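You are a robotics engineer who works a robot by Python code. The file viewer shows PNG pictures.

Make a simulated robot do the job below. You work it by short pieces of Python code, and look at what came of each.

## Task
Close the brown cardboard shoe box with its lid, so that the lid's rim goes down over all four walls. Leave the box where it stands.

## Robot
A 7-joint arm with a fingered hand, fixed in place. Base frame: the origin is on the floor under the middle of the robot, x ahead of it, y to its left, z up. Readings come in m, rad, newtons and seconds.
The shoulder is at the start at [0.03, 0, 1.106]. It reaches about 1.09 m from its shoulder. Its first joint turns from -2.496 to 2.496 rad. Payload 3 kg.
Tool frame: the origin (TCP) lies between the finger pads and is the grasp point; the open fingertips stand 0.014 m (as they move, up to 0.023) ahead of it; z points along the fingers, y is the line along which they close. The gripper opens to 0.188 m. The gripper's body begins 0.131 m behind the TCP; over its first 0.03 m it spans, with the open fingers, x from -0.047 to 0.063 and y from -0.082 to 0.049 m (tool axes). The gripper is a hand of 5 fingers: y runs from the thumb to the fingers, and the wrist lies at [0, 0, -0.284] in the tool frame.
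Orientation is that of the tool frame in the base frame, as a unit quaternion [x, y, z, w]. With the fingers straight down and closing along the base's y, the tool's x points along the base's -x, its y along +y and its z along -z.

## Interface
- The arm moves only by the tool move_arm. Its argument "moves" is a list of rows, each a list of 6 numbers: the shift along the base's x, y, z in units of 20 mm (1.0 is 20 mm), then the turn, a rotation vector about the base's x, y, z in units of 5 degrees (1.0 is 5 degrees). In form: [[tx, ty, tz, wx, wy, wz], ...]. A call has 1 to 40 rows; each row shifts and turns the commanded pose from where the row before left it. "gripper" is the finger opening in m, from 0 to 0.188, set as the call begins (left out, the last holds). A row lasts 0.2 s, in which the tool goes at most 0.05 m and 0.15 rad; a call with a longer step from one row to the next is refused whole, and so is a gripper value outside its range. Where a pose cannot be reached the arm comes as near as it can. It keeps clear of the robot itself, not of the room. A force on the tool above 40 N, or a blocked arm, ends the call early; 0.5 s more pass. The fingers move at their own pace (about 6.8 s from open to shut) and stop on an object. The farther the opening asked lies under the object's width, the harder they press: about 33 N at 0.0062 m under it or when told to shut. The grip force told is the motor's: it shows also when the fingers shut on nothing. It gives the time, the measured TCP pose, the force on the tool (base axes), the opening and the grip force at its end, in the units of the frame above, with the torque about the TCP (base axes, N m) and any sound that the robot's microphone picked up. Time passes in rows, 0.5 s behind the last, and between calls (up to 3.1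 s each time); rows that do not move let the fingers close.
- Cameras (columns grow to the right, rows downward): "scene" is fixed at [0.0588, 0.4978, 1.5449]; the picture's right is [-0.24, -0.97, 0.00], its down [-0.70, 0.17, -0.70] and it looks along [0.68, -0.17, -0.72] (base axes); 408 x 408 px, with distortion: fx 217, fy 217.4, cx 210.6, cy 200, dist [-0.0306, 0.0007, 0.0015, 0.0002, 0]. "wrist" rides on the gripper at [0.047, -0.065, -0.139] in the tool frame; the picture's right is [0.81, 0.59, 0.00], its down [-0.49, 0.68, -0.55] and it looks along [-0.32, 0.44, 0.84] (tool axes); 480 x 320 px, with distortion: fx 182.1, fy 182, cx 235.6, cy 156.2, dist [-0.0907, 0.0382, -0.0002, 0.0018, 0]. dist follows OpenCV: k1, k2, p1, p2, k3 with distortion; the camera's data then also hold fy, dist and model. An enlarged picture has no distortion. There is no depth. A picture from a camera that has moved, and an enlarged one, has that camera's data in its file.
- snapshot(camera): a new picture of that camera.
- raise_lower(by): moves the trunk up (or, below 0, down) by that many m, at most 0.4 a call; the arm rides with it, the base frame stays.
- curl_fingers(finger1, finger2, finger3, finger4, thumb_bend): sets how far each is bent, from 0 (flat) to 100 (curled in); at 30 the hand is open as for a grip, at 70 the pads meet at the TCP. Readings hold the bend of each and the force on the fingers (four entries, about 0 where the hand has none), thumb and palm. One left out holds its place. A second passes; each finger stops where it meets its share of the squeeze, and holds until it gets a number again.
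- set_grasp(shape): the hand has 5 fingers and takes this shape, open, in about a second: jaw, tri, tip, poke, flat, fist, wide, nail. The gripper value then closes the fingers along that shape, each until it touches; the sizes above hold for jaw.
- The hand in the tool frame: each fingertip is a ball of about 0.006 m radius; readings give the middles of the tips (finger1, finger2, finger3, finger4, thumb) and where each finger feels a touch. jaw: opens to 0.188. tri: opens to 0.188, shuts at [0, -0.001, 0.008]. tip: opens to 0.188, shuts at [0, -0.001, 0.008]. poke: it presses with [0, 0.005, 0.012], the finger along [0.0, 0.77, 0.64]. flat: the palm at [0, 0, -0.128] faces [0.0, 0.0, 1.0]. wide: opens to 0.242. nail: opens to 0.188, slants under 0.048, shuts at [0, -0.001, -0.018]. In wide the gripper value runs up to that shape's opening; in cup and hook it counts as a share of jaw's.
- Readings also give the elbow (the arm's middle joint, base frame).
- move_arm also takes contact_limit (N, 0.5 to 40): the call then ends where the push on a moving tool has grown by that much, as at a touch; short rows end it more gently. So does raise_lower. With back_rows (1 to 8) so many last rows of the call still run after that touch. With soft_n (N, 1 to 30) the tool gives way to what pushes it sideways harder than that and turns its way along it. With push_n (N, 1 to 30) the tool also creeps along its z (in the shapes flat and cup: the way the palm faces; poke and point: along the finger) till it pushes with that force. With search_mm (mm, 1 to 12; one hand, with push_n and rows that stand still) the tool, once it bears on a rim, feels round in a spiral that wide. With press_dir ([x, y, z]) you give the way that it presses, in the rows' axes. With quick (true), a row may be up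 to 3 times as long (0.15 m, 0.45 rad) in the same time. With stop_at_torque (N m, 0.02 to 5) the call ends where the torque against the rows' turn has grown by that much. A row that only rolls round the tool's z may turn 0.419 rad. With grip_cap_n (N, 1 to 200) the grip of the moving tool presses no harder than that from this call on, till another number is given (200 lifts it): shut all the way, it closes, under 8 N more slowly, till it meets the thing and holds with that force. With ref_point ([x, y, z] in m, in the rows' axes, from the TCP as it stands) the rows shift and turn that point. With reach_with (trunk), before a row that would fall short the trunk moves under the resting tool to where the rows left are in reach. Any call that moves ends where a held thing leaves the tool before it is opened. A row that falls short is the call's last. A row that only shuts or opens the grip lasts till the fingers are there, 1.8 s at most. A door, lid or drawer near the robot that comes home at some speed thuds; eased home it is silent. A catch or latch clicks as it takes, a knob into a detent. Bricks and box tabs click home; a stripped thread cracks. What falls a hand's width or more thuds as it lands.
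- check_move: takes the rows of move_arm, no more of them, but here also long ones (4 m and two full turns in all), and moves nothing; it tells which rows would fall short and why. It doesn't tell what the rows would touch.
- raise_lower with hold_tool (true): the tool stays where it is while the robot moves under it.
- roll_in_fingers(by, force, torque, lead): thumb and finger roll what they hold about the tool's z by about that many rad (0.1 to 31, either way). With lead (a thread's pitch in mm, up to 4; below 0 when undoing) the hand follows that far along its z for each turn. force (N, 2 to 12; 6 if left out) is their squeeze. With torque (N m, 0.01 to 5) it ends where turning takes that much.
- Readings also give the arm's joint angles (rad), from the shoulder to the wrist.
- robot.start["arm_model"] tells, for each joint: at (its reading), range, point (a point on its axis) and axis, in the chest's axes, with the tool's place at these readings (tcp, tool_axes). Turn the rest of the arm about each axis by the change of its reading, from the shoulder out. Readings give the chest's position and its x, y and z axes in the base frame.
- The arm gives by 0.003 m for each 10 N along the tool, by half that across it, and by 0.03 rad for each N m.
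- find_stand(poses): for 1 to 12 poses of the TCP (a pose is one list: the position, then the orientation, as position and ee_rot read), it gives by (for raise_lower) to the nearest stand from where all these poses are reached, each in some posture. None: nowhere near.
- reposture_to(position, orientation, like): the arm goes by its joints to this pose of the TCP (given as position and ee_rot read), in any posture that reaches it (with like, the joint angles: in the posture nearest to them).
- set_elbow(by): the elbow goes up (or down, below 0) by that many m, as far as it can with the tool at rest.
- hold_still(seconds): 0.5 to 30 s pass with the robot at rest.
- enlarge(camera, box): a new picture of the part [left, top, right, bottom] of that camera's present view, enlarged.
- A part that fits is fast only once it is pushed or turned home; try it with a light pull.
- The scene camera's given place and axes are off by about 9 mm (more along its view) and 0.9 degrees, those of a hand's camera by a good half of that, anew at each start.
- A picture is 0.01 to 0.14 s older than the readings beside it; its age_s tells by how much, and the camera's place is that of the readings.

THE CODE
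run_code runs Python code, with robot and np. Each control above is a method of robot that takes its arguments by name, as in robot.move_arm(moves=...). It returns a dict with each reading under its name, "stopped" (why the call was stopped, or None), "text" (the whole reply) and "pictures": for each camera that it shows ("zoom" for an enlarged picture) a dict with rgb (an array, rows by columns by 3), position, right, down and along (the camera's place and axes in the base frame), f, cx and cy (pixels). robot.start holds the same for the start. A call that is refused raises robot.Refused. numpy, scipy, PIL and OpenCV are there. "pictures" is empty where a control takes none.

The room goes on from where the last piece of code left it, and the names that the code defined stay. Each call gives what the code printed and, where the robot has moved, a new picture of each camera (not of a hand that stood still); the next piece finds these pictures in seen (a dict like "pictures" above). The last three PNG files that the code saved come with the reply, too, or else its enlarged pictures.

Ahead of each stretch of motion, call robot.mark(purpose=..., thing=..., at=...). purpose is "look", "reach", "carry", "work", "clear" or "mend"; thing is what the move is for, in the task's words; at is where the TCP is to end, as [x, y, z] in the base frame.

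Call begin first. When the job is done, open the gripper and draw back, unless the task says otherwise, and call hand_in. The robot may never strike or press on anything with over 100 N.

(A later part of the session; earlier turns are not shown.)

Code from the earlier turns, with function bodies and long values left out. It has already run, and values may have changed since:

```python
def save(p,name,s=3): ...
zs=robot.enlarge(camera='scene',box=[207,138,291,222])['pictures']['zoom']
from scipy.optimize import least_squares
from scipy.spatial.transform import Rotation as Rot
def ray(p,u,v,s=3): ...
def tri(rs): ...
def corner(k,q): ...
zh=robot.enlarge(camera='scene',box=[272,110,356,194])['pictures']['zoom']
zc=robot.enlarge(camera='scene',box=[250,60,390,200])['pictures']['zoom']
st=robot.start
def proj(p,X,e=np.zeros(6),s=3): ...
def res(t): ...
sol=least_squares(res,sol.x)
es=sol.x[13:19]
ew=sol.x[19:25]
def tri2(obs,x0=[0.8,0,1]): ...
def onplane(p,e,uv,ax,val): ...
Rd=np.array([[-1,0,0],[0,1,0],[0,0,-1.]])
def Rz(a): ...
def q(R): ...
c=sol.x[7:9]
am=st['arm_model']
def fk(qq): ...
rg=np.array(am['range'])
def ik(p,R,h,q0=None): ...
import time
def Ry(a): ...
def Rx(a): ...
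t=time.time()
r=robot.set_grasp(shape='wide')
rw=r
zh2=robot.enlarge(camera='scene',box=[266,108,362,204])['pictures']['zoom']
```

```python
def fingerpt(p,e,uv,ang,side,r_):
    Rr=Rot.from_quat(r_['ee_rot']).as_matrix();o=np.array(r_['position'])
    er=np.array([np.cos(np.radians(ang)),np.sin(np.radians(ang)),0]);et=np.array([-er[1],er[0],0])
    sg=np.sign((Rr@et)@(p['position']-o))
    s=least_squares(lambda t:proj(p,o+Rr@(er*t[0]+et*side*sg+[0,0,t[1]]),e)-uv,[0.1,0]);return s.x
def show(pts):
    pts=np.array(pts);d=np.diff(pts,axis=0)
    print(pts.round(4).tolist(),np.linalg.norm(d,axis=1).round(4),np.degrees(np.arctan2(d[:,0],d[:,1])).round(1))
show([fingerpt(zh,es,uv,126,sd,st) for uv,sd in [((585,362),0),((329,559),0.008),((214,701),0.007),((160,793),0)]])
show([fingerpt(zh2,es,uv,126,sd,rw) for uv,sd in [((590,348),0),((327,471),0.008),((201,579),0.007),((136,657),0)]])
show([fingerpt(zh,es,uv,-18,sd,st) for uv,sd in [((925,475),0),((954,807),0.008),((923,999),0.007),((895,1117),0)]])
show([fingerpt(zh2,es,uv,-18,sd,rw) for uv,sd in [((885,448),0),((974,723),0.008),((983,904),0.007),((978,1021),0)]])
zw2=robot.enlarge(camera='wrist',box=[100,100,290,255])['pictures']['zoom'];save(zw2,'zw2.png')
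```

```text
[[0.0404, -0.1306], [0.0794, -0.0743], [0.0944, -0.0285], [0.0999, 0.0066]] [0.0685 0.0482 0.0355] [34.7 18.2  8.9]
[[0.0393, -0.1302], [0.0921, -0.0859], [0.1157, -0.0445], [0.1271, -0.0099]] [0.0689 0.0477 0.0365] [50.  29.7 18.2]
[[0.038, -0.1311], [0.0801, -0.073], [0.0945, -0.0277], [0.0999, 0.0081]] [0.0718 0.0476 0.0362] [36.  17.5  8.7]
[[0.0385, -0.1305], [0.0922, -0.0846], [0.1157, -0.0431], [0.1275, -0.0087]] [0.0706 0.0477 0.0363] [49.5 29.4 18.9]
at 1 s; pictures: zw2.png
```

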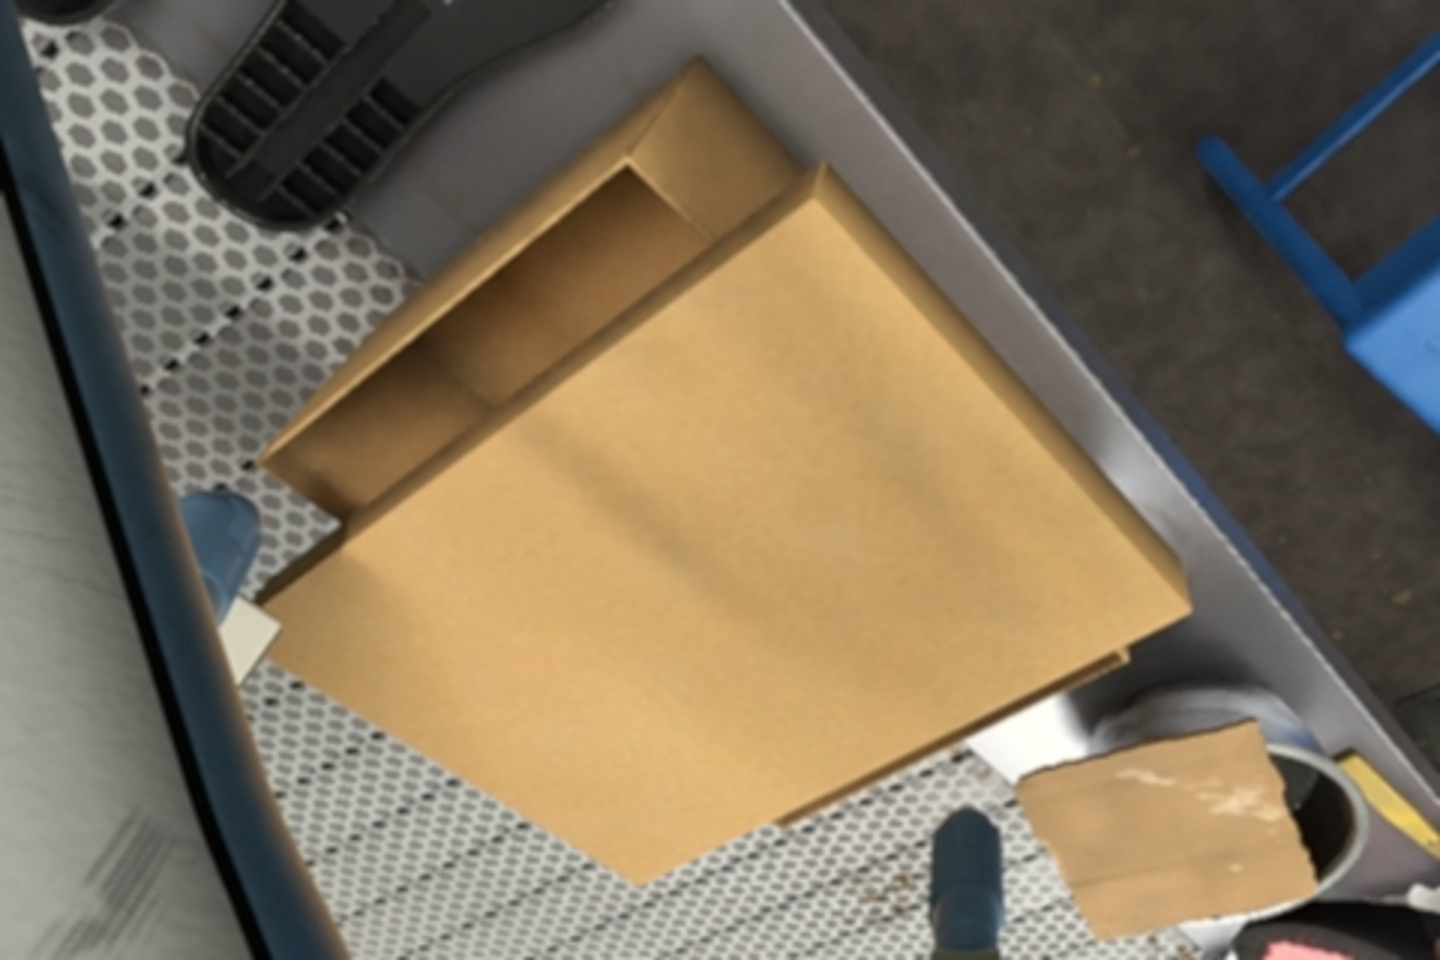

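```python
r=robot.curl_fingers(finger1=0,finger2=0,finger3=0,finger4=0);print(r['text'])
r3=r
zh3=robot.enlarge(camera='scene',box=[266,108,362,204])['pictures']['zoom'];save(zh3,'zh3.png')
```

```text
time: 1.9
position: [0.5485, -0.0244, 1.0721]
ee_rot: [-0.001, 1.0, -0.001, 0.0]
contact_force: [0.5, 0.4, -0.4]
mean force: [-0.13, 0.01, 0.13]
ft_torque: [0.03, -0.03, 0.01]
opening: 0.1439
finger_force: 0.1
shape: fingers
bend: [0.0, 0.0, 0.0, 0.0, 0.0]
finger forces: [0.1, 0.1, 0.0, 0.0, 0.1, 0.0]
fingertips: [[0.1355, -0.044, -0.0163], [0.0841, 0.1162, -0.0171], [-0.084, 0.116, -0.0168], [-0.1358, -0.0442, -0.0169], [0.0004, -0.1264, -0.0129]]
joint angles: [-0.115, 0.246, 0.129, 0.274, -0.197, 0.431, -1.576]
elbow: [0.3644, -0.0239, 1.4842]
trunk travel left (down, up): [-0.215, 0.275]
chest position: [0.0007, 0.0004, 1.1916]
chest axes: [[1.0, 0.0, 0.0], [0.0, 1.0, 0.0], [0.0, 0.0, 1.0]]
at 2 s; pictures: scene, wrist, zh3.png
```

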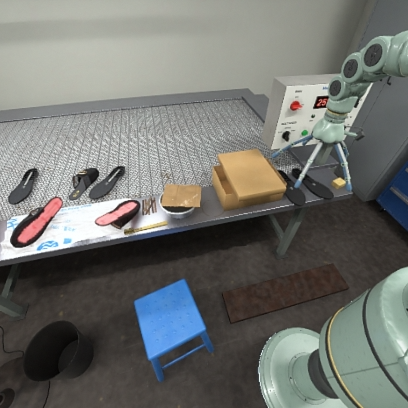

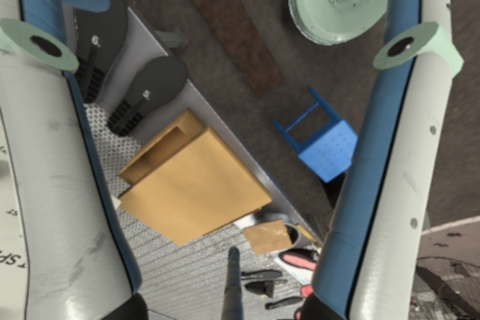

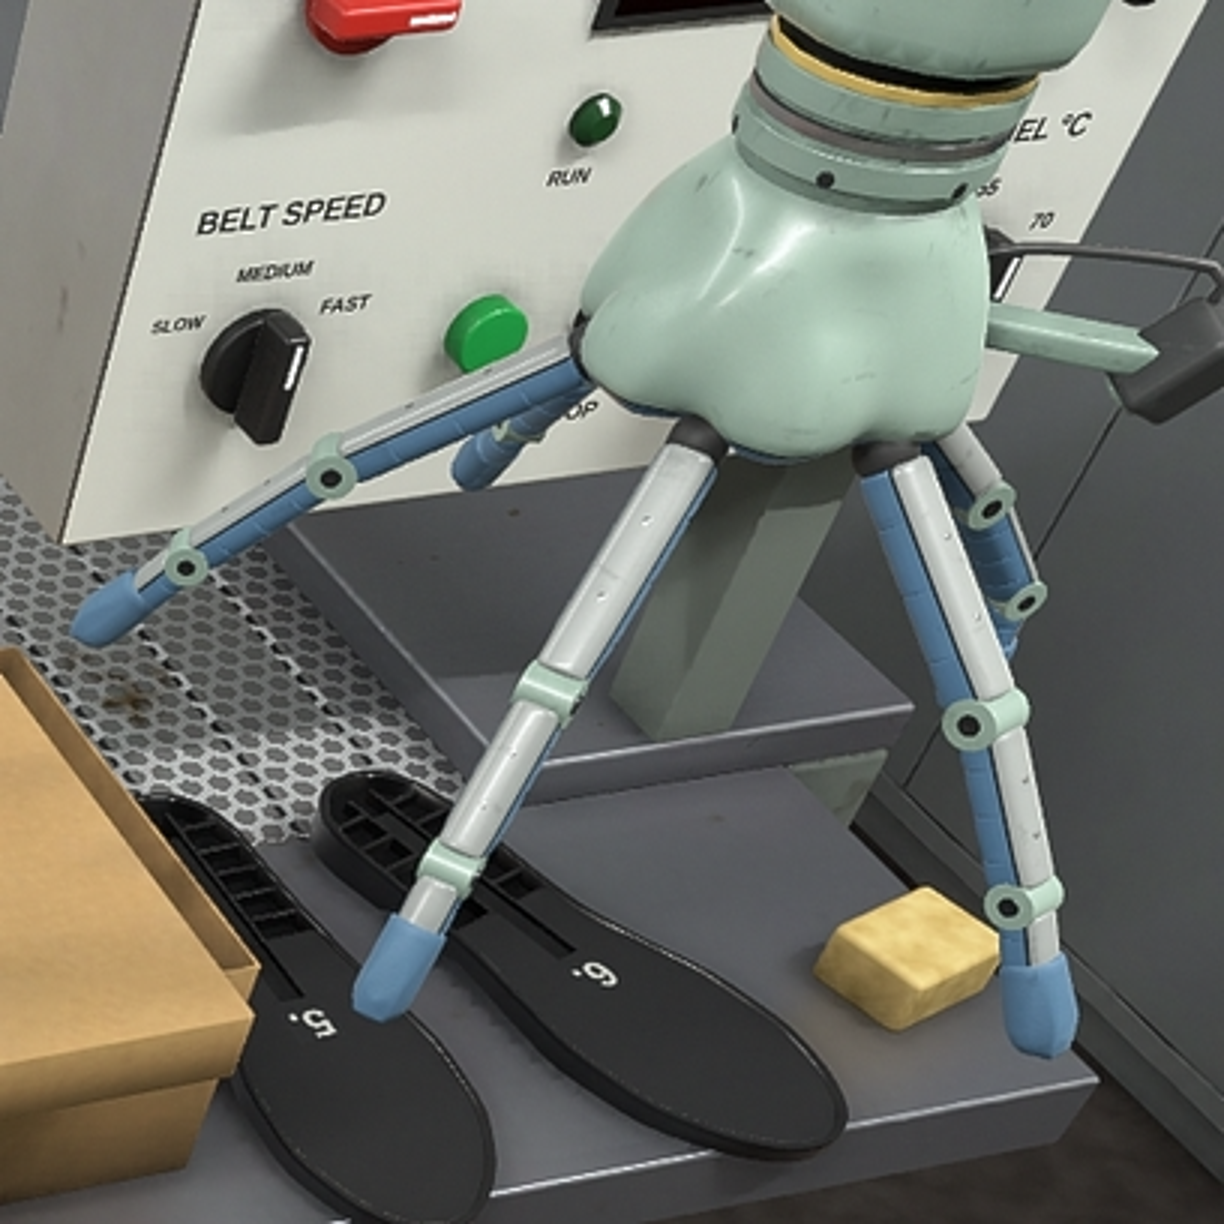

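```python
sc0=robot.start['pictures']['scene']
print('cab corner',tri2([(zc,es,(178,795)),(zw2,ew,(280,625))]))
print('card',tri2([(sc0,es,(604,558)),(zw2,ew,(1017,782))]),tri2([(sc0,es,(600,621)),(zw2,ew,(1255,719))]))
show([fingerpt(zh3,es,uv,126,sd,r3) for uv,sd in [((590,348),0),((331,478),0.008),((185,567),0.007),((93,626),0)]])
ANG=[-18,54,126,198,270]
def finger(i,b):
    a0=np.array([47.6,38.4,38.4]) if i<4 else np.array([48.5,39,6]); a1=np.array([35.2,18,9])
    a=np.radians(a0+(a1-a0)*b/30);L=[0.070,0.048,0.036]
    rr=0.039+np.r_[0,np.cumsum(L*np.sin(a))];zz=-0.1305+np.r_[0,np.cumsum(L*np.cos(a))]
    t=np.radians(ANG[i]);return np.c_[rr*np.cos(t),rr*np.sin(t),zz]
print(finger(2,0)[-1],finger(4,0)[-1],finger(2,30)[-1])
def gap(i,b,p,R,lc,lR,dims):
    f=finger(i,b)@R.T+p
    pts=np.concatenate([np.linspace(f[1],f[2],30),np.linspace(f[2],f[3],40)])
    l=(pts-lc)@lR   # lid frame, origin top centre
    l[:,2]+=dims[2]/2
    d=np.abs(l)-np.array(dims)/2
    sd=np.linalg.norm(np.maximum(d,0),axis=1)+np.minimum(d.max(1),0)
    return sd.min()-0.0065
Q=sol.x
LC=np.array([Q[7],Q[8],Q[5]+Q[6]+Q[12]]);LR=Rz(np.degrees(Q[9]));LD=[Q[10],Q[11],Q[12]]
for lean,roll,dx,dz in [(7,2,-0.060,-0.024),(8,2,-0.058,-0.025),(9,2,-0.058,-0.026)]:
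    Rg=LR@Ry(-lean)@Rx(roll)@Rz(18)@Rd
    pg=LC+LR@np.array([dx,0,dz])
    print(lean,pg.round(4))
    for i,b in [(0,0),(1,0),(2,0),(2,14),(3,0),(4,0),(4,3)]:
        print('  ',i,b,(finger(i,b)[-1]@Rg.T+pg-LC).round(4),round(gap(i,b,pg,Rg,LC,LR,LD),4))
    print([robot.find_stand(poses=[list(pg+[m,0,0])+q(Rg),list(pg+[m,0,0.04])+q(Rg)])['by'] for m in (0,0.005,0.01,0.015,0.02)])
```

```text
cab corner (array([ 0.81572566, -0.01316315,  0.98566622]), array([ 0.07011289,  0.56725356, -0.15042824,  0.22787534]))
card (array([0.78056329, 0.33236174, 0.85887517]), array([ 0.06491282,  0.21353852, -0.03666841,  0.06270767])) (array([0.65510887, 0.36630041, 0.85551313]), array([ 0.32365683,  0.74076912, -0.13623091,  0.25182573]))
[[0.0393, -0.1302], [0.0905, -0.0841], [0.1209, -0.0472], [0.1416, -0.017]] [0.0689 0.0478 0.0366] [48.1 39.4 34.3]
[-0.08397587  0.11558287 -0.01746858] [-2.30351110e-17 -1.25397304e-01 -1.10108022e-02] [-0.05866962  0.0807518   0.00790764]
7 [0.7092 0.103  0.898 ]
   0 0 [-0.1753 -0.087  -0.0237] 0.0049
   1 0 [-0.1783  0.0808 -0.0178] 0.0076
   2 0 [-0.0208  0.1349  0.0034] 0.0164
   2 14 [-0.0246  0.1173 -0.0117] -0.0032
   3 0 [0.0797 0.0005 0.0107] 0.0042
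   4 0 [-0.0207 -0.1199 -0.0125] 0.0041
   4 3 [-0.0212 -0.1176 -0.0147] 0.0016
[0.0, 0.0, None, None, None]
8 [0.7112 0.103  0.897 ]
   0 0 [-0.1733 -0.087  -0.0267] 0.0023
   1 0 [-0.1764  0.0809 -0.0209] 0.0051
   2 0 [-0.0192  0.1349  0.0031] 0.0161
   2 14 [-0.0228  0.1173 -0.0121] -0.0034
   3 0 [0.081  0.0005 0.0122] 0.0057
   4 0 [-0.0189 -0.1198 -0.0128] 0.004
   4 3 [-0.0193 -0.1176 -0.0151] 0.0015
[0.1, 0.0, 0.0, None, None]
9 [0.7112 0.103  0.896 ]
   0 0 [-0.1732 -0.087  -0.0297] 0.0017
   1 0 [-0.1765  0.0809 -0.0239] 0.0044
   2 0 [-0.0197  0.1349  0.0028] 0.0159
   2 14 [-0.023   0.1173 -0.0124] -0.0036
   3 0 [0.0804 0.0005 0.0136] 0.0071
   4 0 [-0.0191 -0.1198 -0.0132] 0.004
   4 3 [-0.0195 -0.1176 -0.0155] 0.0015
[0.1, 0.1, 0.0, 0.0, None]
at 2 s; pictures: scene, wrist
```

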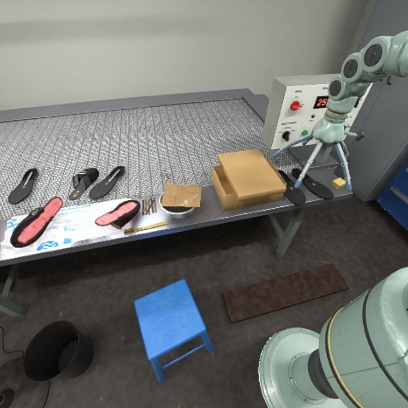

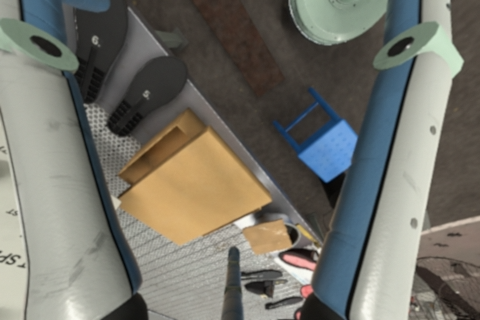

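```python
def rows_between(p0,R0,p1,R1,n=1,ease=False):
    d=(np.array(p1)-p0)/0.02;w=np.degrees(Rot.from_matrix(R1@R0.T).as_rotvec())/5
    s=np.linspace(0,1,n+1)
    if ease: s=s*s*(3-2*s)
    return [list(np.r_[d,w]*k) for k in np.diff(s)]
def rows_path(poses):
    out=[]
    for a,b in zip(poses[:-1],poses[1:]): out+=rows_between(a[0],a[1],b[0],b[1])
    return out
def pose(r): return np.array(r['position']),Rot.from_quat(r['ee_rot']).as_matrix()
Grel=(np.array([-0.058,0,-0.026]),Ry(-9)@Rx(2)@Rz(18)@Rd)
def tool_from_lid(lc,lR,G=None):
    G=G or Grel
    return lc+lR@G[0],lR@G[1]
BC=np.array([Q[0],Q[1],Q[5]+Q[6]]);BR=Rz(np.degrees(Q[2]));BW=Q[4];BL=Q[3]
def lid_rest(back,psi=None,up=0):
    # back: how far the lid's centre is short of its place
    a=BW/2-back            # along the plate, from near wall to centre
    if psi is None: psi=np.degrees(np.arctan((LD[2]-0.002)/(a+LD[1]/2-0.002)))
    Rt=BR@Ry(-psi)
    return BC+BR@np.array([-BW/2,0,0])+Rt@np.array([a,0,0.002])+[0,0,up],Rt@Rz(-90),psi
pg,Rg=tool_from_lid(LC,LR)
cur=pose(r3)
for back in (0.07,0.06,0.055,0.05,0.045,0.04):
    lc,lR,psi=lid_rest(back)
    pe,Re=tool_from_lid(lc,lR)
    mid=tool_from_lid((LC+lc)/2+[-0.005,0,0.03],BR@Ry(-psi/2)@Rz(-45))
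    ps=[cur,(pg+[-0.008,0,0.04],Rg),(pg,Rg),(pg+[0,0,0.025],Rg),mid,(pe+[0,0,0.04],Re),(pe,Re)]
    print(back,round(psi,1),pe.round(3),robot.check_move(moves=rows_path(ps))['text'])
```

```text
0.07 10.7 [0.701 0.161 0.876] every row is in reach
fingertips at the last pose, as now bent (base frame): [[0.618, 0.276, 0.857], [0.782, 0.28, 0.894], [0.831, 0.123, 0.93], [0.696, 0.022, 0.915], [0.581, 0.122, 0.868]]
0.06 10.0 [0.711 0.161 0.877] every row is in reach
fingertips at the last pose, as now bent (base frame): [[0.628, 0.276, 0.859], [0.792, 0.28, 0.894], [0.841, 0.123, 0.93], [0.706, 0.022, 0.916], [0.59, 0.122, 0.871]]
0.055 9.7 [0.716 0.161 0.878] every row is in reach
fingertips at the last pose, as now bent (base frame): [[0.633, 0.277, 0.86], [0.797, 0.28, 0.895], [0.846, 0.123, 0.93], [0.711, 0.023, 0.917], [0.595, 0.122, 0.873]]
0.05 9.4 [0.721 0.161 0.879] would fall short: row 5, 6 (row 5: the arm can't take that pose from this posture; short by 0.005 m and 0.122 rad; no clear posture reaches the last pose from here; it does with the tool turned by [0.227, -0.105, 0.07] rad about the base axes; with reach_with the robot looks for a place from which the rows are in reach)
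fingertips at the last pose, as now bent (base frame): [[0.637, 0.277, 0.861], [0.802, 0.28, 0.895], [0.851, 0.123, 0.93], [0.716, 0.023, 0.918], [0.6, 0.122, 0.874]]
0.045 9.1 [0.726 0.162 0.879] would fall short: row 5, 6 (row 5: the arm can't take that pose from this posture; short by 0.01 m and 0.209 rad; no clear posture reaches the last pose from here; it does with the tool turned by [0.227, -0.105, 0.07] rad about the base axes; with reach_with the robot looks for a place from which the rows are in reach)
fingertips at the last pose, as now bent (base frame): [[0.642, 0.277, 0.862], [0.807, 0.28, 0.895], [0.856, 0.123, 0.929], [0.721, 0.023, 0.918], [0.605, 0.122, 0.875]]
0.04 8.8 [0.73  0.162 0.88 ] would fall short: row 5, 6 (row 5: the arm can't take that pose from this posture; short by 0.014 m and 0.297 rad; no clear posture reaches the last pose from here; it does with the tool turned by [0.227, -0.105, 0.07] rad about the base axes; with reach_with the robot looks for a place from which the rows are in reach)
fingertips at the last pose, as now bent (base frame): [[0.647, 0.277, 0.863], [0.812, 0.28, 0.895], [0.861, 0.123, 0.929], [0.727, 0.023, 0.919], [0.61, 0.122, 0.876]]
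at 2 s; pictures: scene, wrist
```

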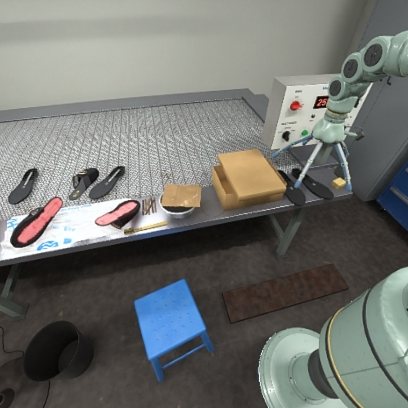

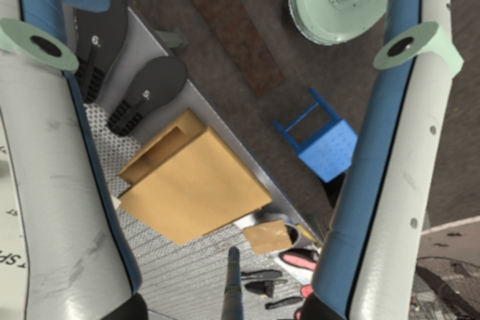

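```python
pre=pg+[-0.008,-0.002,0.032]
rows=rows_between(cur[0],cur[1],pre,Rg,12,True)
print(robot.check_move(moves=rows)['text'])
robot.mark(purpose='reach',thing='lid of the shoe box',at=[float(v) for v in pg.round(3)])
r=robot.move_arm(moves=rows,grip_cap_n=8);print(r['text']);r4=r
cmd=(pre,Rg)
print(pre,q(Rg))
zs4=robot.enlarge(camera='scene',box=[207,138,291,222])['pictures']['zoom'];save(zs4,'zs4.png')
w4=robot.snapshot(camera='wrist')['pictures']['wrist'];save(w4,'w4.png')
```

```text
every row is in reach
fingertips at the last pose, as now bent (base frame): [[0.588, 0.015, 0.925], [0.585, 0.183, 0.931], [0.742, 0.237, 0.958], [0.842, 0.102, 0.968], [0.743, -0.02, 0.944]]
time: 5.2
position: [0.7039, 0.102, 0.9282]
ee_rot: [-0.164, 0.983, 0.006, 0.079]
contact_force: [0.4, -0.1, -0.5]
ft_torque: [0.02, 0.04, -0.02]
opening: 0.144
finger_force: 0.0
shape: fingers
bend: [0.0, 0.0, 0.0, 0.0, 0.0]
finger forces: [0.1, 0.0, 0.0, 0.1, 0.0, 0.1]
fingertips: [[0.1355, -0.044, -0.0163], [0.0841, 0.1162, -0.0171], [-0.084, 0.116, -0.0168], [-0.1358, -0.0442, -0.0169], [0.0004, -0.1264, -0.0129]]
joint angles: [-0.248, 0.471, 0.073, 0.077, -0.002, 0.421, -1.799]
elbow: [0.46, 0.0651, 1.3083]
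joints allow a turn about the tool's z of: [4.887, -1.396]
trunk travel left (down, up): [-0.215, 0.275]
chest position: [0.0007, 0.0004, 1.1916]
chest axes: [[1.0, 0.0, 0.0], [0.0, 1.0, 0.0], [0.0, 0.0, 1.0]]
[0.7032011  0.10103909 0.92797309] [np.float64(-0.16411928902728473), np.float64(0.9831623430245002), np.float64(0.005469972458008177), np.float64(0.0801669859048108)]
at 5 s; pictures: scene, wrist, zs4.png, w4.png
```

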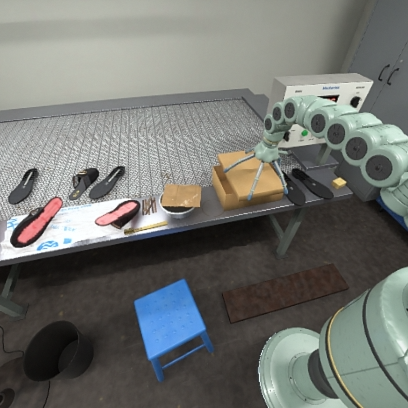

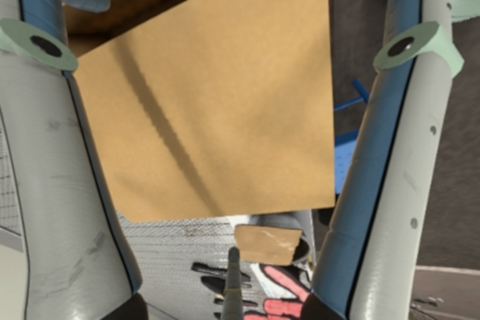

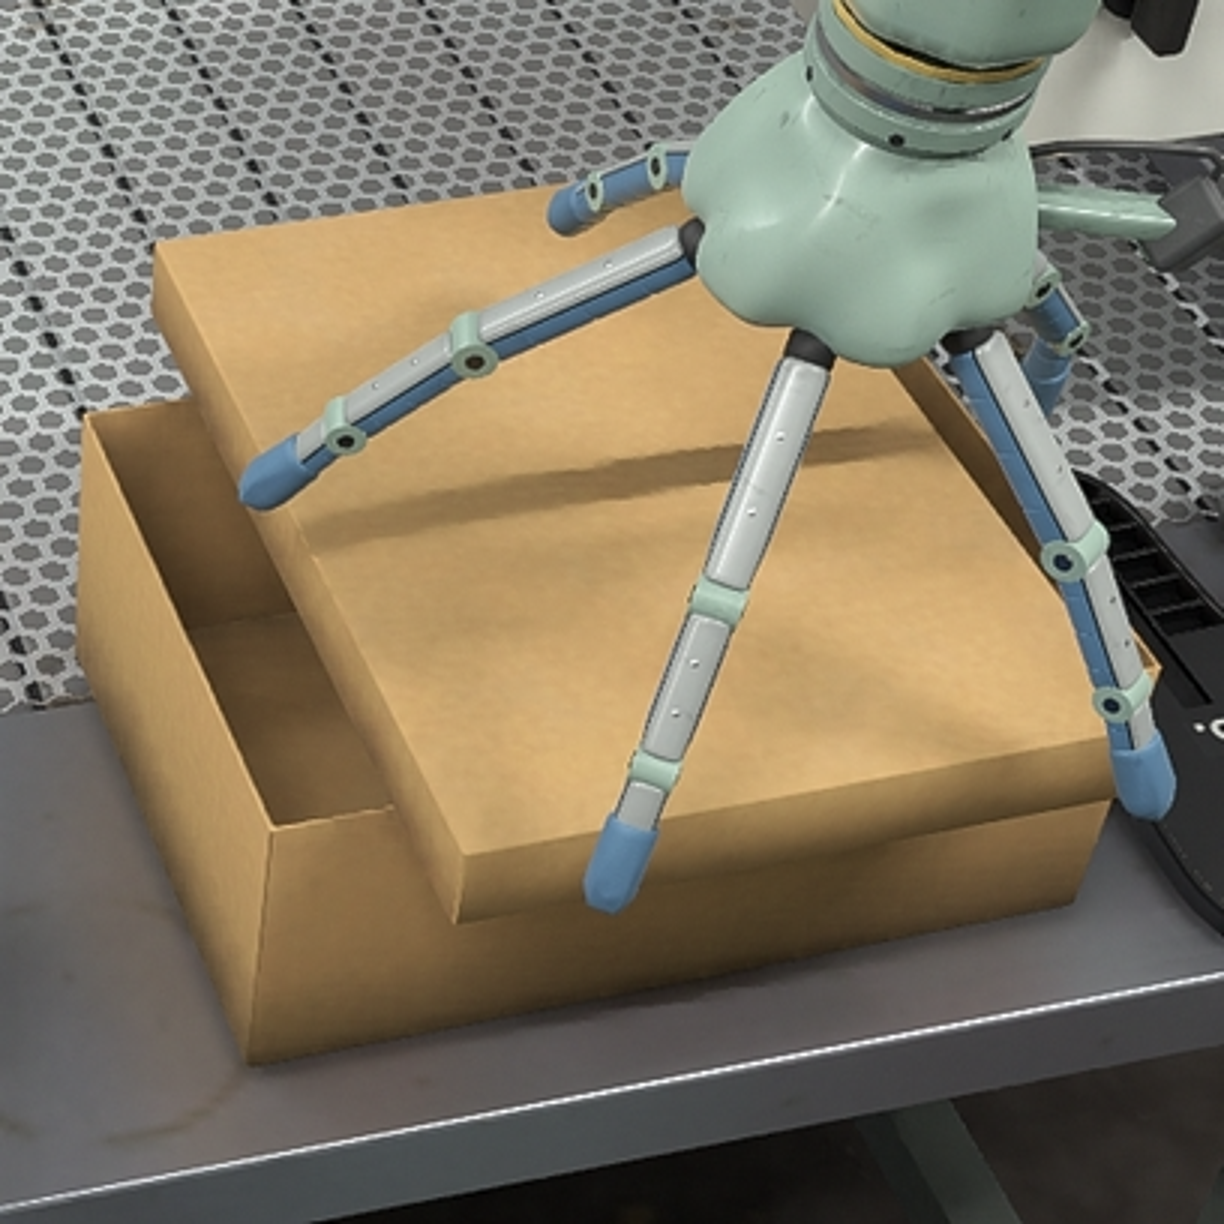

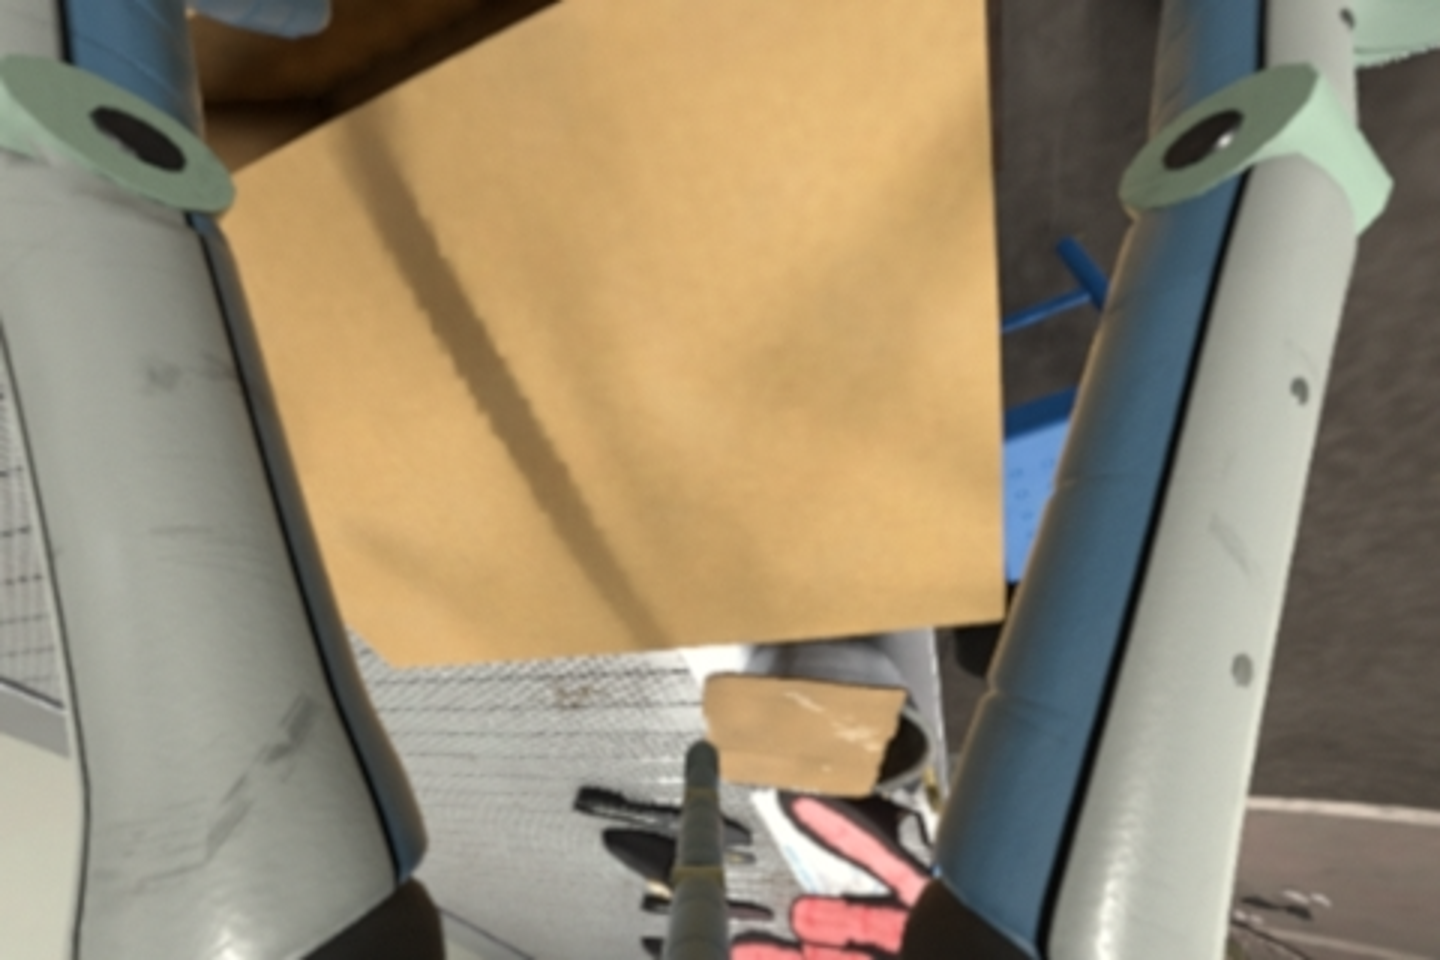

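```python
from scipy.ndimage import map_coordinates, gaussian_filter
def tips(r_):
    p,R=pose(r_);return p+np.array(r_['fingertips'])@R.T
def edgepts(p,e,A,B,t0=0.08,t1=0.92,n=15,w=2.5,thr=4):
    im=gaussian_filter(p['rgb'].astype(float),(0.5,0.5,0));out=[]
    im=255*(im/255)**1.0
    for t in np.linspace(t0,t1,n):
        u=proj(p,A+(B-A)*t,e,1);v=proj(p,A+(B-A)*(t+0.01),e,1)-u;v/=np.linalg.norm(v);nn=np.array([-v[1],v[0]])
        if not(4<u[0]<im.shape[1]-5 and 4<u[1]<im.shape[0]-5):continue
        s=np.arange(-w-0.5,w+0.51,0.1);pr=0
        for k in (-2,-1,0,1,2):
            pts=u+np.outer(s,nn)+k*v
            pr=pr+np.stack([map_coordinates(im[...,c],[pts[:,1],pts[:,0]],order=1) for c in range(3)],1)/5
        g=np.linalg.norm(pr[10:]-pr[:-10],axis=1);ss=s[5:-5];i=g.argmax()
        if g[i]<thr or i in(0,len(g)-1):continue
        m=(np.abs(ss-ss[i])<1.2);ww=np.maximum(g-0.6*g[i],0)*m
        out.append((t,u+nn*(ww@ss/ww.sum()),nn))
    return out
EL=[(zs,'s','LtFL','LtFR',.08,.92),(zs,'s','LtFR','LtNR',.05,.9),(zs,'s','LtNL','LtNR',.1,.92),(zs,'s','BbNL','BbNR',.05,.95),(zs,'s','BbNL','BbFL',.05,.95),
(zs,'s','BtFR','BtNR',.05,.95),(zs,'s','BtFL','BbFL',.1,.9),(zs,'s','BtFL','BtFR',.02,.1),(zs,'s','BbNR','BtNR',.05,.4),(zs,'s','LbNL','LbNR',.6,.95),(zs,'s','LbNL','LbFL',.25,.8),
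(zw2,'w','LtFL','LtFR',.08,.85),(zw2,'w','LtFR','LtNR',.1,.9),(zw2,'w','LbNL','LbNR',.1,.9),(zw2,'w','LtNL','LtNR',.1,.9),(zw2,'w','BbNR','BbFR',.1,.9),(zw2,'w','BbNR','BbNL',.03,.22),(zw2,'w','BtFL','BtNL',.1,.9),(zw2,'w','BtFR','BtFL',.02,.13),(zw2,'w','LtFL','LtNL',.04,.25),(zw2,'w','LtNL','LtFL',.02,.07),
(w4,'w','LtNL','LtNR',.05,.9),(w4,'w','LtNL','LtFL',.05,.92),(w4,'w','LtNR','LtFR',.28,.52),(w4,'w','LtFL','LtFR',.05,.16)]
T4={0:(1150,797),1:(606,890),2:(258,490),3:(564,217)}
tp4=tips(r4)
print([proj(zs4,t,es).round() for t in tp4],proj(w4,tp4[2],ew),proj(w4,corner('LtNL',Q[:13]),ew),proj(w4,corner('LtFL',Q[:13]),ew))
def res2(t,EP):
    q_=t[:13];E={'s':t[13:19],'w':t[19:25]}
    r=list(res(t))
    for i in T4: r+=list((proj(zs4,tp4[i],E['s'])-T4[i])/3)
    r+=list((proj(w4,corner('LtNL',q_),E['w'])-(1003,621))/3)+list((proj(w4,corner('LtFL',q_),E['w'])-(391,667))/3)
    r+=list((proj(w4,tp4[2],E['w'])-(702,754))/3)
    for (p,k,a,b,_,_),pts in zip(EL,EP):
        A=corner(a,q_);B=corner(b,q_)
        for tt,u,nn in pts: r.append((proj(p,A+(B-A)*tt,E[k],1)-u)@nn/0.8)
    return np.array(r)
x=least_squares(res2,sol.x,args=([[]]*len(EL),)).x
for it in range(2):
    EP=[edgepts(p,{'s':x[13:19],'w':x[19:25]}[k],corner(a,x[:13]),corner(b,x[:13]),t0,t1,n=max(4,int(14*(t1-t0))),w=2) for p,k,a,b,t0,t1 in EL]
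    s2=least_squares(res2,x,args=(EP,),loss='soft_l1');x=s2.x
print(x.round(4),s2.cost);print(np.sqrt(np.diag(np.linalg.inv(s2.jac.T@s2.jac))).round(4))
for (p,k,a,b,_,_),pts in zip(EL,EP):
    A=corner(a,x[:13]);B=corner(b,x[:13]);e_={'s':x[13:19],'w':x[19:25]}[k]
    d=[(proj(p,A+(B-A)*tt,e_,1)-u)@nn for tt,u,nn in pts];print(k,a,b,len(d),np.round(np.mean(d),2),np.round(np.std(d),2))
```

```text
[array([1134.,  800.]), array([595., 892.]), array([246., 493.]), array([555., 219.]), array([1016.,  410.])] [701.32485631 756.61260917] [1009.04993554  621.83989317] [393.4880186  670.15957301]
[ 7.723e-01  1.052e-01  1.560e-02  2.971e-01  2.074e-01  7.797e-01
  1.105e-01  7.728e-01  1.050e-01  1.320e-02  3.101e-01  2.193e-01
  2.910e-02  6.600e-03  4.700e-03 -1.560e-02  9.900e-03 -1.990e-02
  7.200e-03  3.100e-03  7.000e-04 -8.000e-04 -8.400e-03 -6.000e-04
 -5.500e-03] 57.63588908800131
[0.0009 0.0005 0.0025 0.0006 0.0007 0.0011 0.0006 0.0008 0.0005 0.0022
 0.0009 0.0005 0.0004 0.0028 0.0018 0.0015 0.0019 0.0028 0.0017 0.0006
 0.0007 0.0006 0.0017 0.0016 0.0022]
s LtFL LtFR 11 0.12 0.13
s LtFR LtNR 11 0.02 0.17
s LtNL LtNR 11 -0.21 0.04
s BbNL BbNR 12 -0.08 0.43
s BbNL BbFL 12 0.04 0.34
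s BtFR BtNR 11 -0.03 0.61
s BtFL BbFL 10 -0.48 0.28
s BtFL BtFR 3 0.63 0.85
s BbNR BtNR 4 -0.09 0.04
s LbNL LbNR 4 0.15 0.21
s LbNL LbFL 6 0.26 0.05
w LtFL LtFR 8 0.54 0.67
w LtFR LtNR 11 0.1 0.15
w LbNL LbNR 11 0.08 0.11
w LtNL LtNR 11 -0.04 0.15
w BbNR BbFR 1 1.41 0.0
w BbNR BbNL 3 0.2 0.11
w BtFL BtNL 11 0.42 0.45
w BtFR BtFL 4 0.07 0.24
w LtFL LtNL 3 -0.84 0.31
w LtNL LtFL 4 0.72 0.04
w LtNL LtNR 10 -0.07 0.18
w LtNL LtFL 12 -0.26 0.27
w LtNR LtFR 3 -0.0 0.07
w LtFL LtFR 3 -0.34 0.19
at 5 s; pictures: none, as the robot has not moved
```

```python
Q=x[:13].copy();es=x[13:19].copy();ew=x[19:25].copy()
LC=np.array([Q[7],Q[8],Q[5]+Q[6]+Q[12]]);LR=Rz(np.degrees(Q[9]));LD=[Q[10],Q[11],Q[12]]
BC=np.array([Q[0],Q[1],Q[5]+Q[6]]);BR=Rz(np.degrees(Q[2]));BW=Q[4];BL=Q[3]
for lean,roll,yaw,dx,dy,dz in [(9,2,17.3,-0.0605,-0.0005,-0.026),(9,2,17.3,-0.0605,-0.0005,-0.025)]:
    Grel=(np.array([dx,dy,dz]),Ry(-lean)@Rx(roll)@Rz(yaw)@Rd)
    pg,Rg=tool_from_lid(LC,LR)
    print(lean,pg.round(4))
    for i,b in [(0,0),(1,0),(2,0),(2,10),(2,12),(3,0),(4,0),(4,3)]:
        print('  ',i,b,(finger(i,b)[-1]@Rg.T+pg-LC).round(4),round(gap(i,b,pg,Rg,LC,LR,LD),4))
cur=pose(r4)
rows=rows_between(cur[0],cur[1],pg,Rg,8,True)
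print(robot.check_move(moves=rows)['text'])
```

```text
9 [0.7123 0.1037 0.8933]
   0 0 [-0.1768 -0.086  -0.0298] 0.0026
   1 0 [-0.1779  0.0819 -0.0237] 0.0038
   2 0 [-0.0205  0.1339  0.0031] 0.0141
   2 10 [-0.0229  0.1216 -0.0082] -0.0001
   2 12 [-0.0234  0.119  -0.0102] -0.0029
   3 0 [ 0.0779 -0.0018  0.0135] 0.007
   4 0 [-0.0231 -0.1209 -0.0134] 0.0035
   4 3 [-0.0235 -0.1186 -0.0157] 0.001
9 [0.7123 0.1037 0.8943]
   0 0 [-0.1768 -0.086  -0.0288] 0.003
   1 0 [-0.1779  0.0819 -0.0227] 0.0042
   2 0 [-0.0205  0.1339  0.0041] 0.0148
   2 10 [-0.0229  0.1216 -0.0072] 0.0004
   2 12 [-0.0234  0.119  -0.0092] -0.0024
   3 0 [ 0.0779 -0.0018  0.0145] 0.008
   4 0 [-0.0231 -0.1209 -0.0124] 0.0035
   4 3 [-0.0235 -0.1186 -0.0147] 0.001
every row is in reach
fingertips at the last pose, as now bent (base frame): [[0.596, 0.018, 0.891], [0.595, 0.186, 0.897], [0.752, 0.238, 0.924], [0.851, 0.102, 0.935], [0.75, -0.019, 0.91]]
at 5 s; pictures: scene, wrist
```

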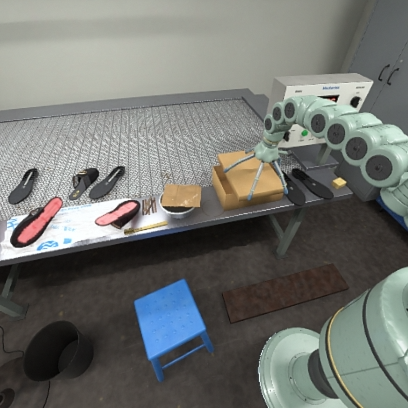

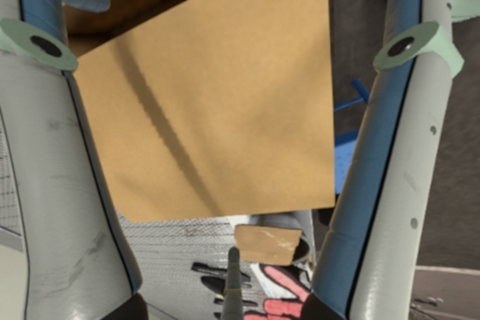

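```python
Grel=(np.array([-0.0605,0.0,-0.0275]),Ry(-9)@Rx(1.8)@Rz(17.3)@Rd)
pg,Rg=tool_from_lid(LC,LR)
rows=rows_between(cur[0],cur[1],pg,Rg,8,True)
r=robot.move_arm(moves=rows,contact_limit=3);print(r['text']);r5=r
def look(tag):
    a=robot.enlarge(camera='scene',box=[207,138,291,222])['pictures']['zoom'];save(a,'zs%s.png'%tag)
    b=robot.snapshot(camera='wrist')['pictures']['wrist'];save(b,'w%s.png'%tag)
    return a,b
zs5,w5=look('5');print(pg)
```

```text
time: 8.0
position: [0.7121, 0.1022, 0.8921]
ee_rot: [-0.155, 0.985, 0.004, 0.079]
contact_force: [0.2, 0.2, -1.0]
ft_torque: [-0.02, 0.01, 0.03]
opening: 0.144
finger_force: 0.0
shape: fingers
bend: [0.0, 0.0, 0.0, 0.0, 0.0]
finger forces: [0.0, 0.0, 0.0, 0.1, 0.0, 0.1]
fingertips: [[0.1355, -0.044, -0.0163], [0.0841, 0.1162, -0.0171], [-0.084, 0.116, -0.0168], [-0.1358, -0.0442, -0.0169], [0.0004, -0.1264, -0.0129]]
joint angles: [-0.241, 0.513, 0.068, 0.042, 0.014, 0.426, -1.782]
elbow: [0.4652, 0.069, 1.2694]
joints allow a turn about the tool's z of: [4.887, -1.396]
trunk travel left (down, up): [-0.215, 0.275]
chest position: [0.0006, 0.0004, 1.1916]
chest axes: [[1.0, 0.0, 0.0001], [0.0, 1.0, 0.0], [-0.0001, 0.0, 1.0]]
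[0.71228595 0.10418749 0.89181816]
at 8 s; pictures: scene, wrist, zs5.png, w5.png
```

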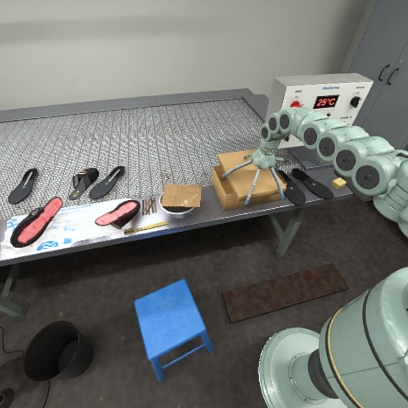

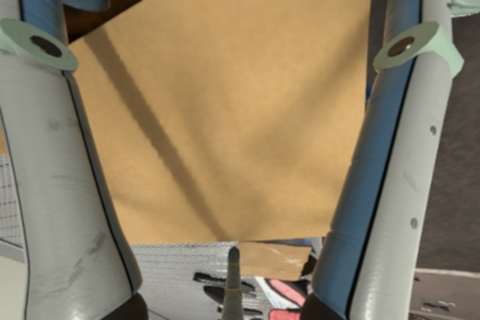

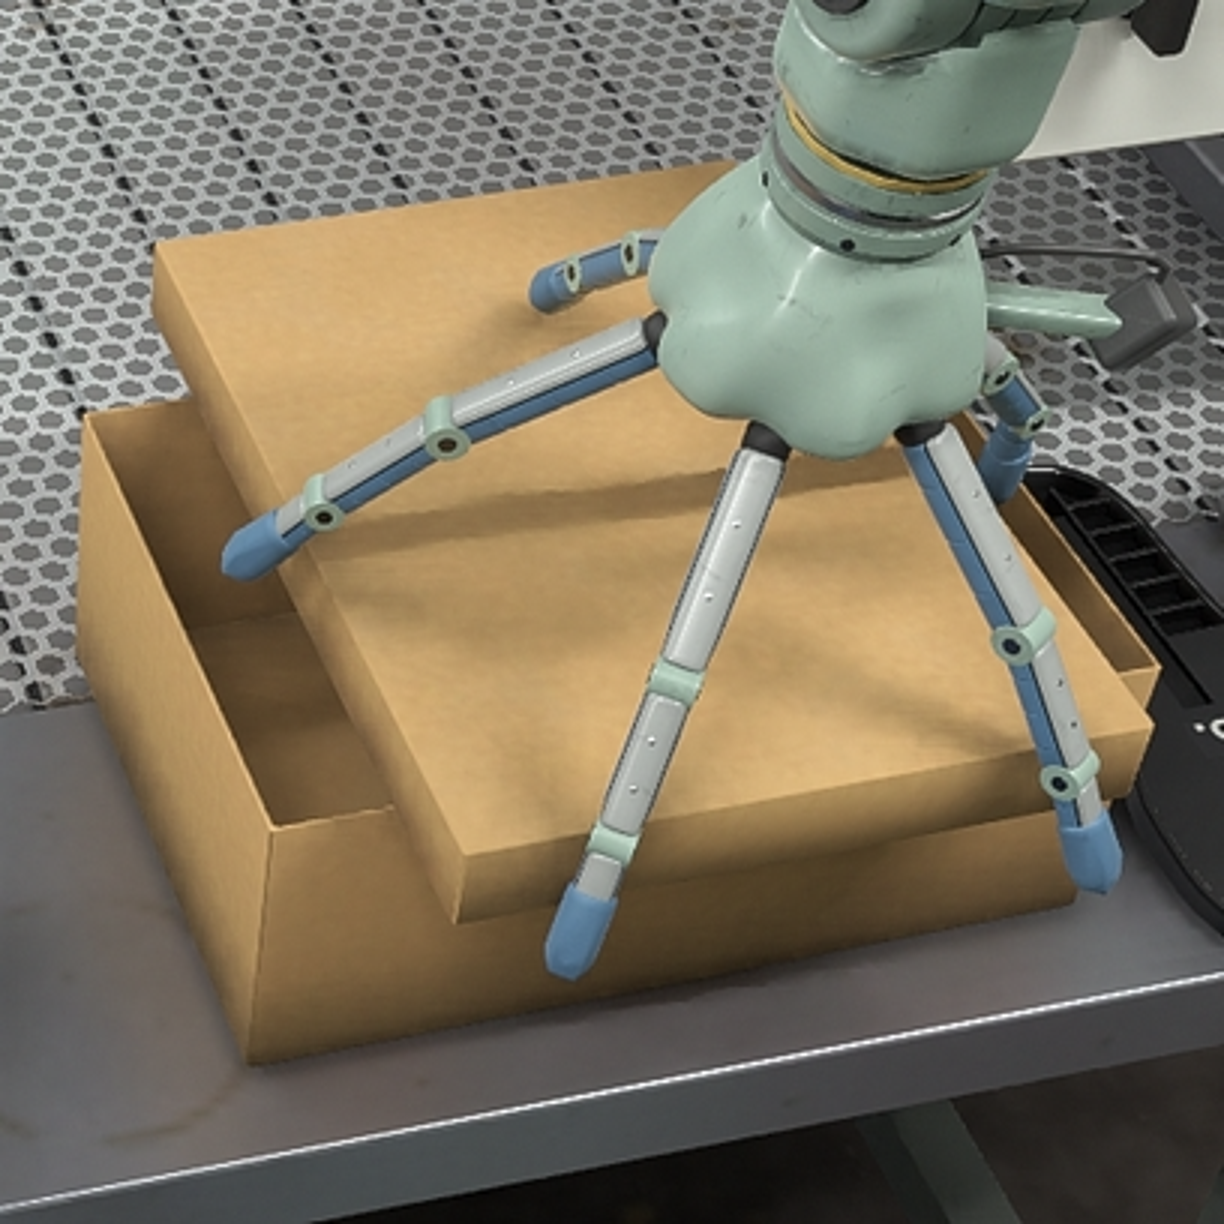

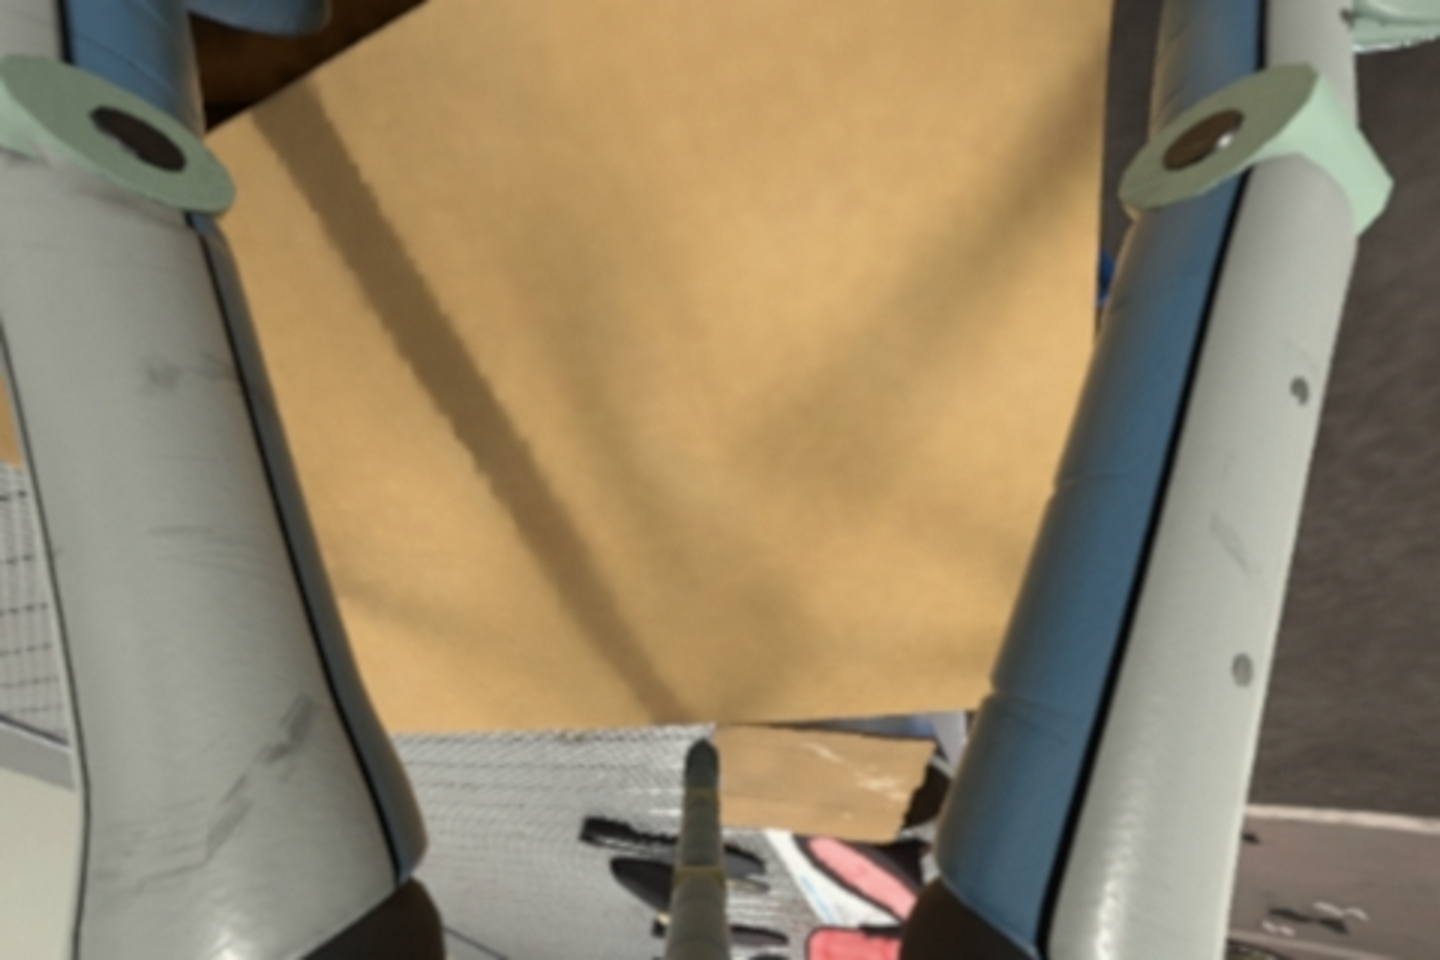

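```python
r=robot.curl_fingers(finger3=20,thumb_bend=16);print(r['text']);r6=r
zs6,w6=look('6');print(tips(r6)-LC)
```

```text
time: 9.2
position: [0.7123, 0.1011, 0.8938]
ee_rot: [-0.155, 0.985, 0.004, 0.08]
contact_force: [1.1, -1.0, 3.2]
mean force: [0.08, -0.33, 0.48]
ft_torque: [-0.05, -0.08, 0.01]
opening: 0.1397
finger_force: 2.9
shape: fingers
bend: [0.0, 0.0, 9.0, 0.0, 12.0]
finger forces: [0.1, 0.0, 3.0, 0.1, 4.0, 0.0]
fingertips: [[0.1355, -0.044, -0.0163], [0.0841, 0.1162, -0.0171], [-0.0771, 0.1059, -0.0069], [-0.1358, -0.0442, -0.0169], [0.0004, -0.1173, -0.004]]
touch: [-, -, [-0.0718, 0.0975, -0.0154], -, [-0.0014, -0.1116, -0.0175]]
joint angles: [-0.243, 0.511, 0.068, 0.044, 0.012, 0.424, -1.782]
elbow: [0.4673, 0.0693, 1.2757]
trunk travel left (down, up): [-0.215, 0.275]
chest position: [0.0006, 0.0003, 1.1916]
chest axes: [[1.0, 0.0, 0.0001], [0.0, 1.0, 0.0001], [-0.0001, -0.0001, 1.0]]
[[-0.17683338 -0.08756368 -0.03019169]
 [-0.17767096  0.08056425 -0.02395179]
 [-0.02153004  0.12017884 -0.00825886]
 [ 0.07793641 -0.00516086  0.01346861]
 [-0.02561265 -0.115801   -0.01964955]]
at 9 s; pictures: scene, wrist, zs6.png, w6.png
```

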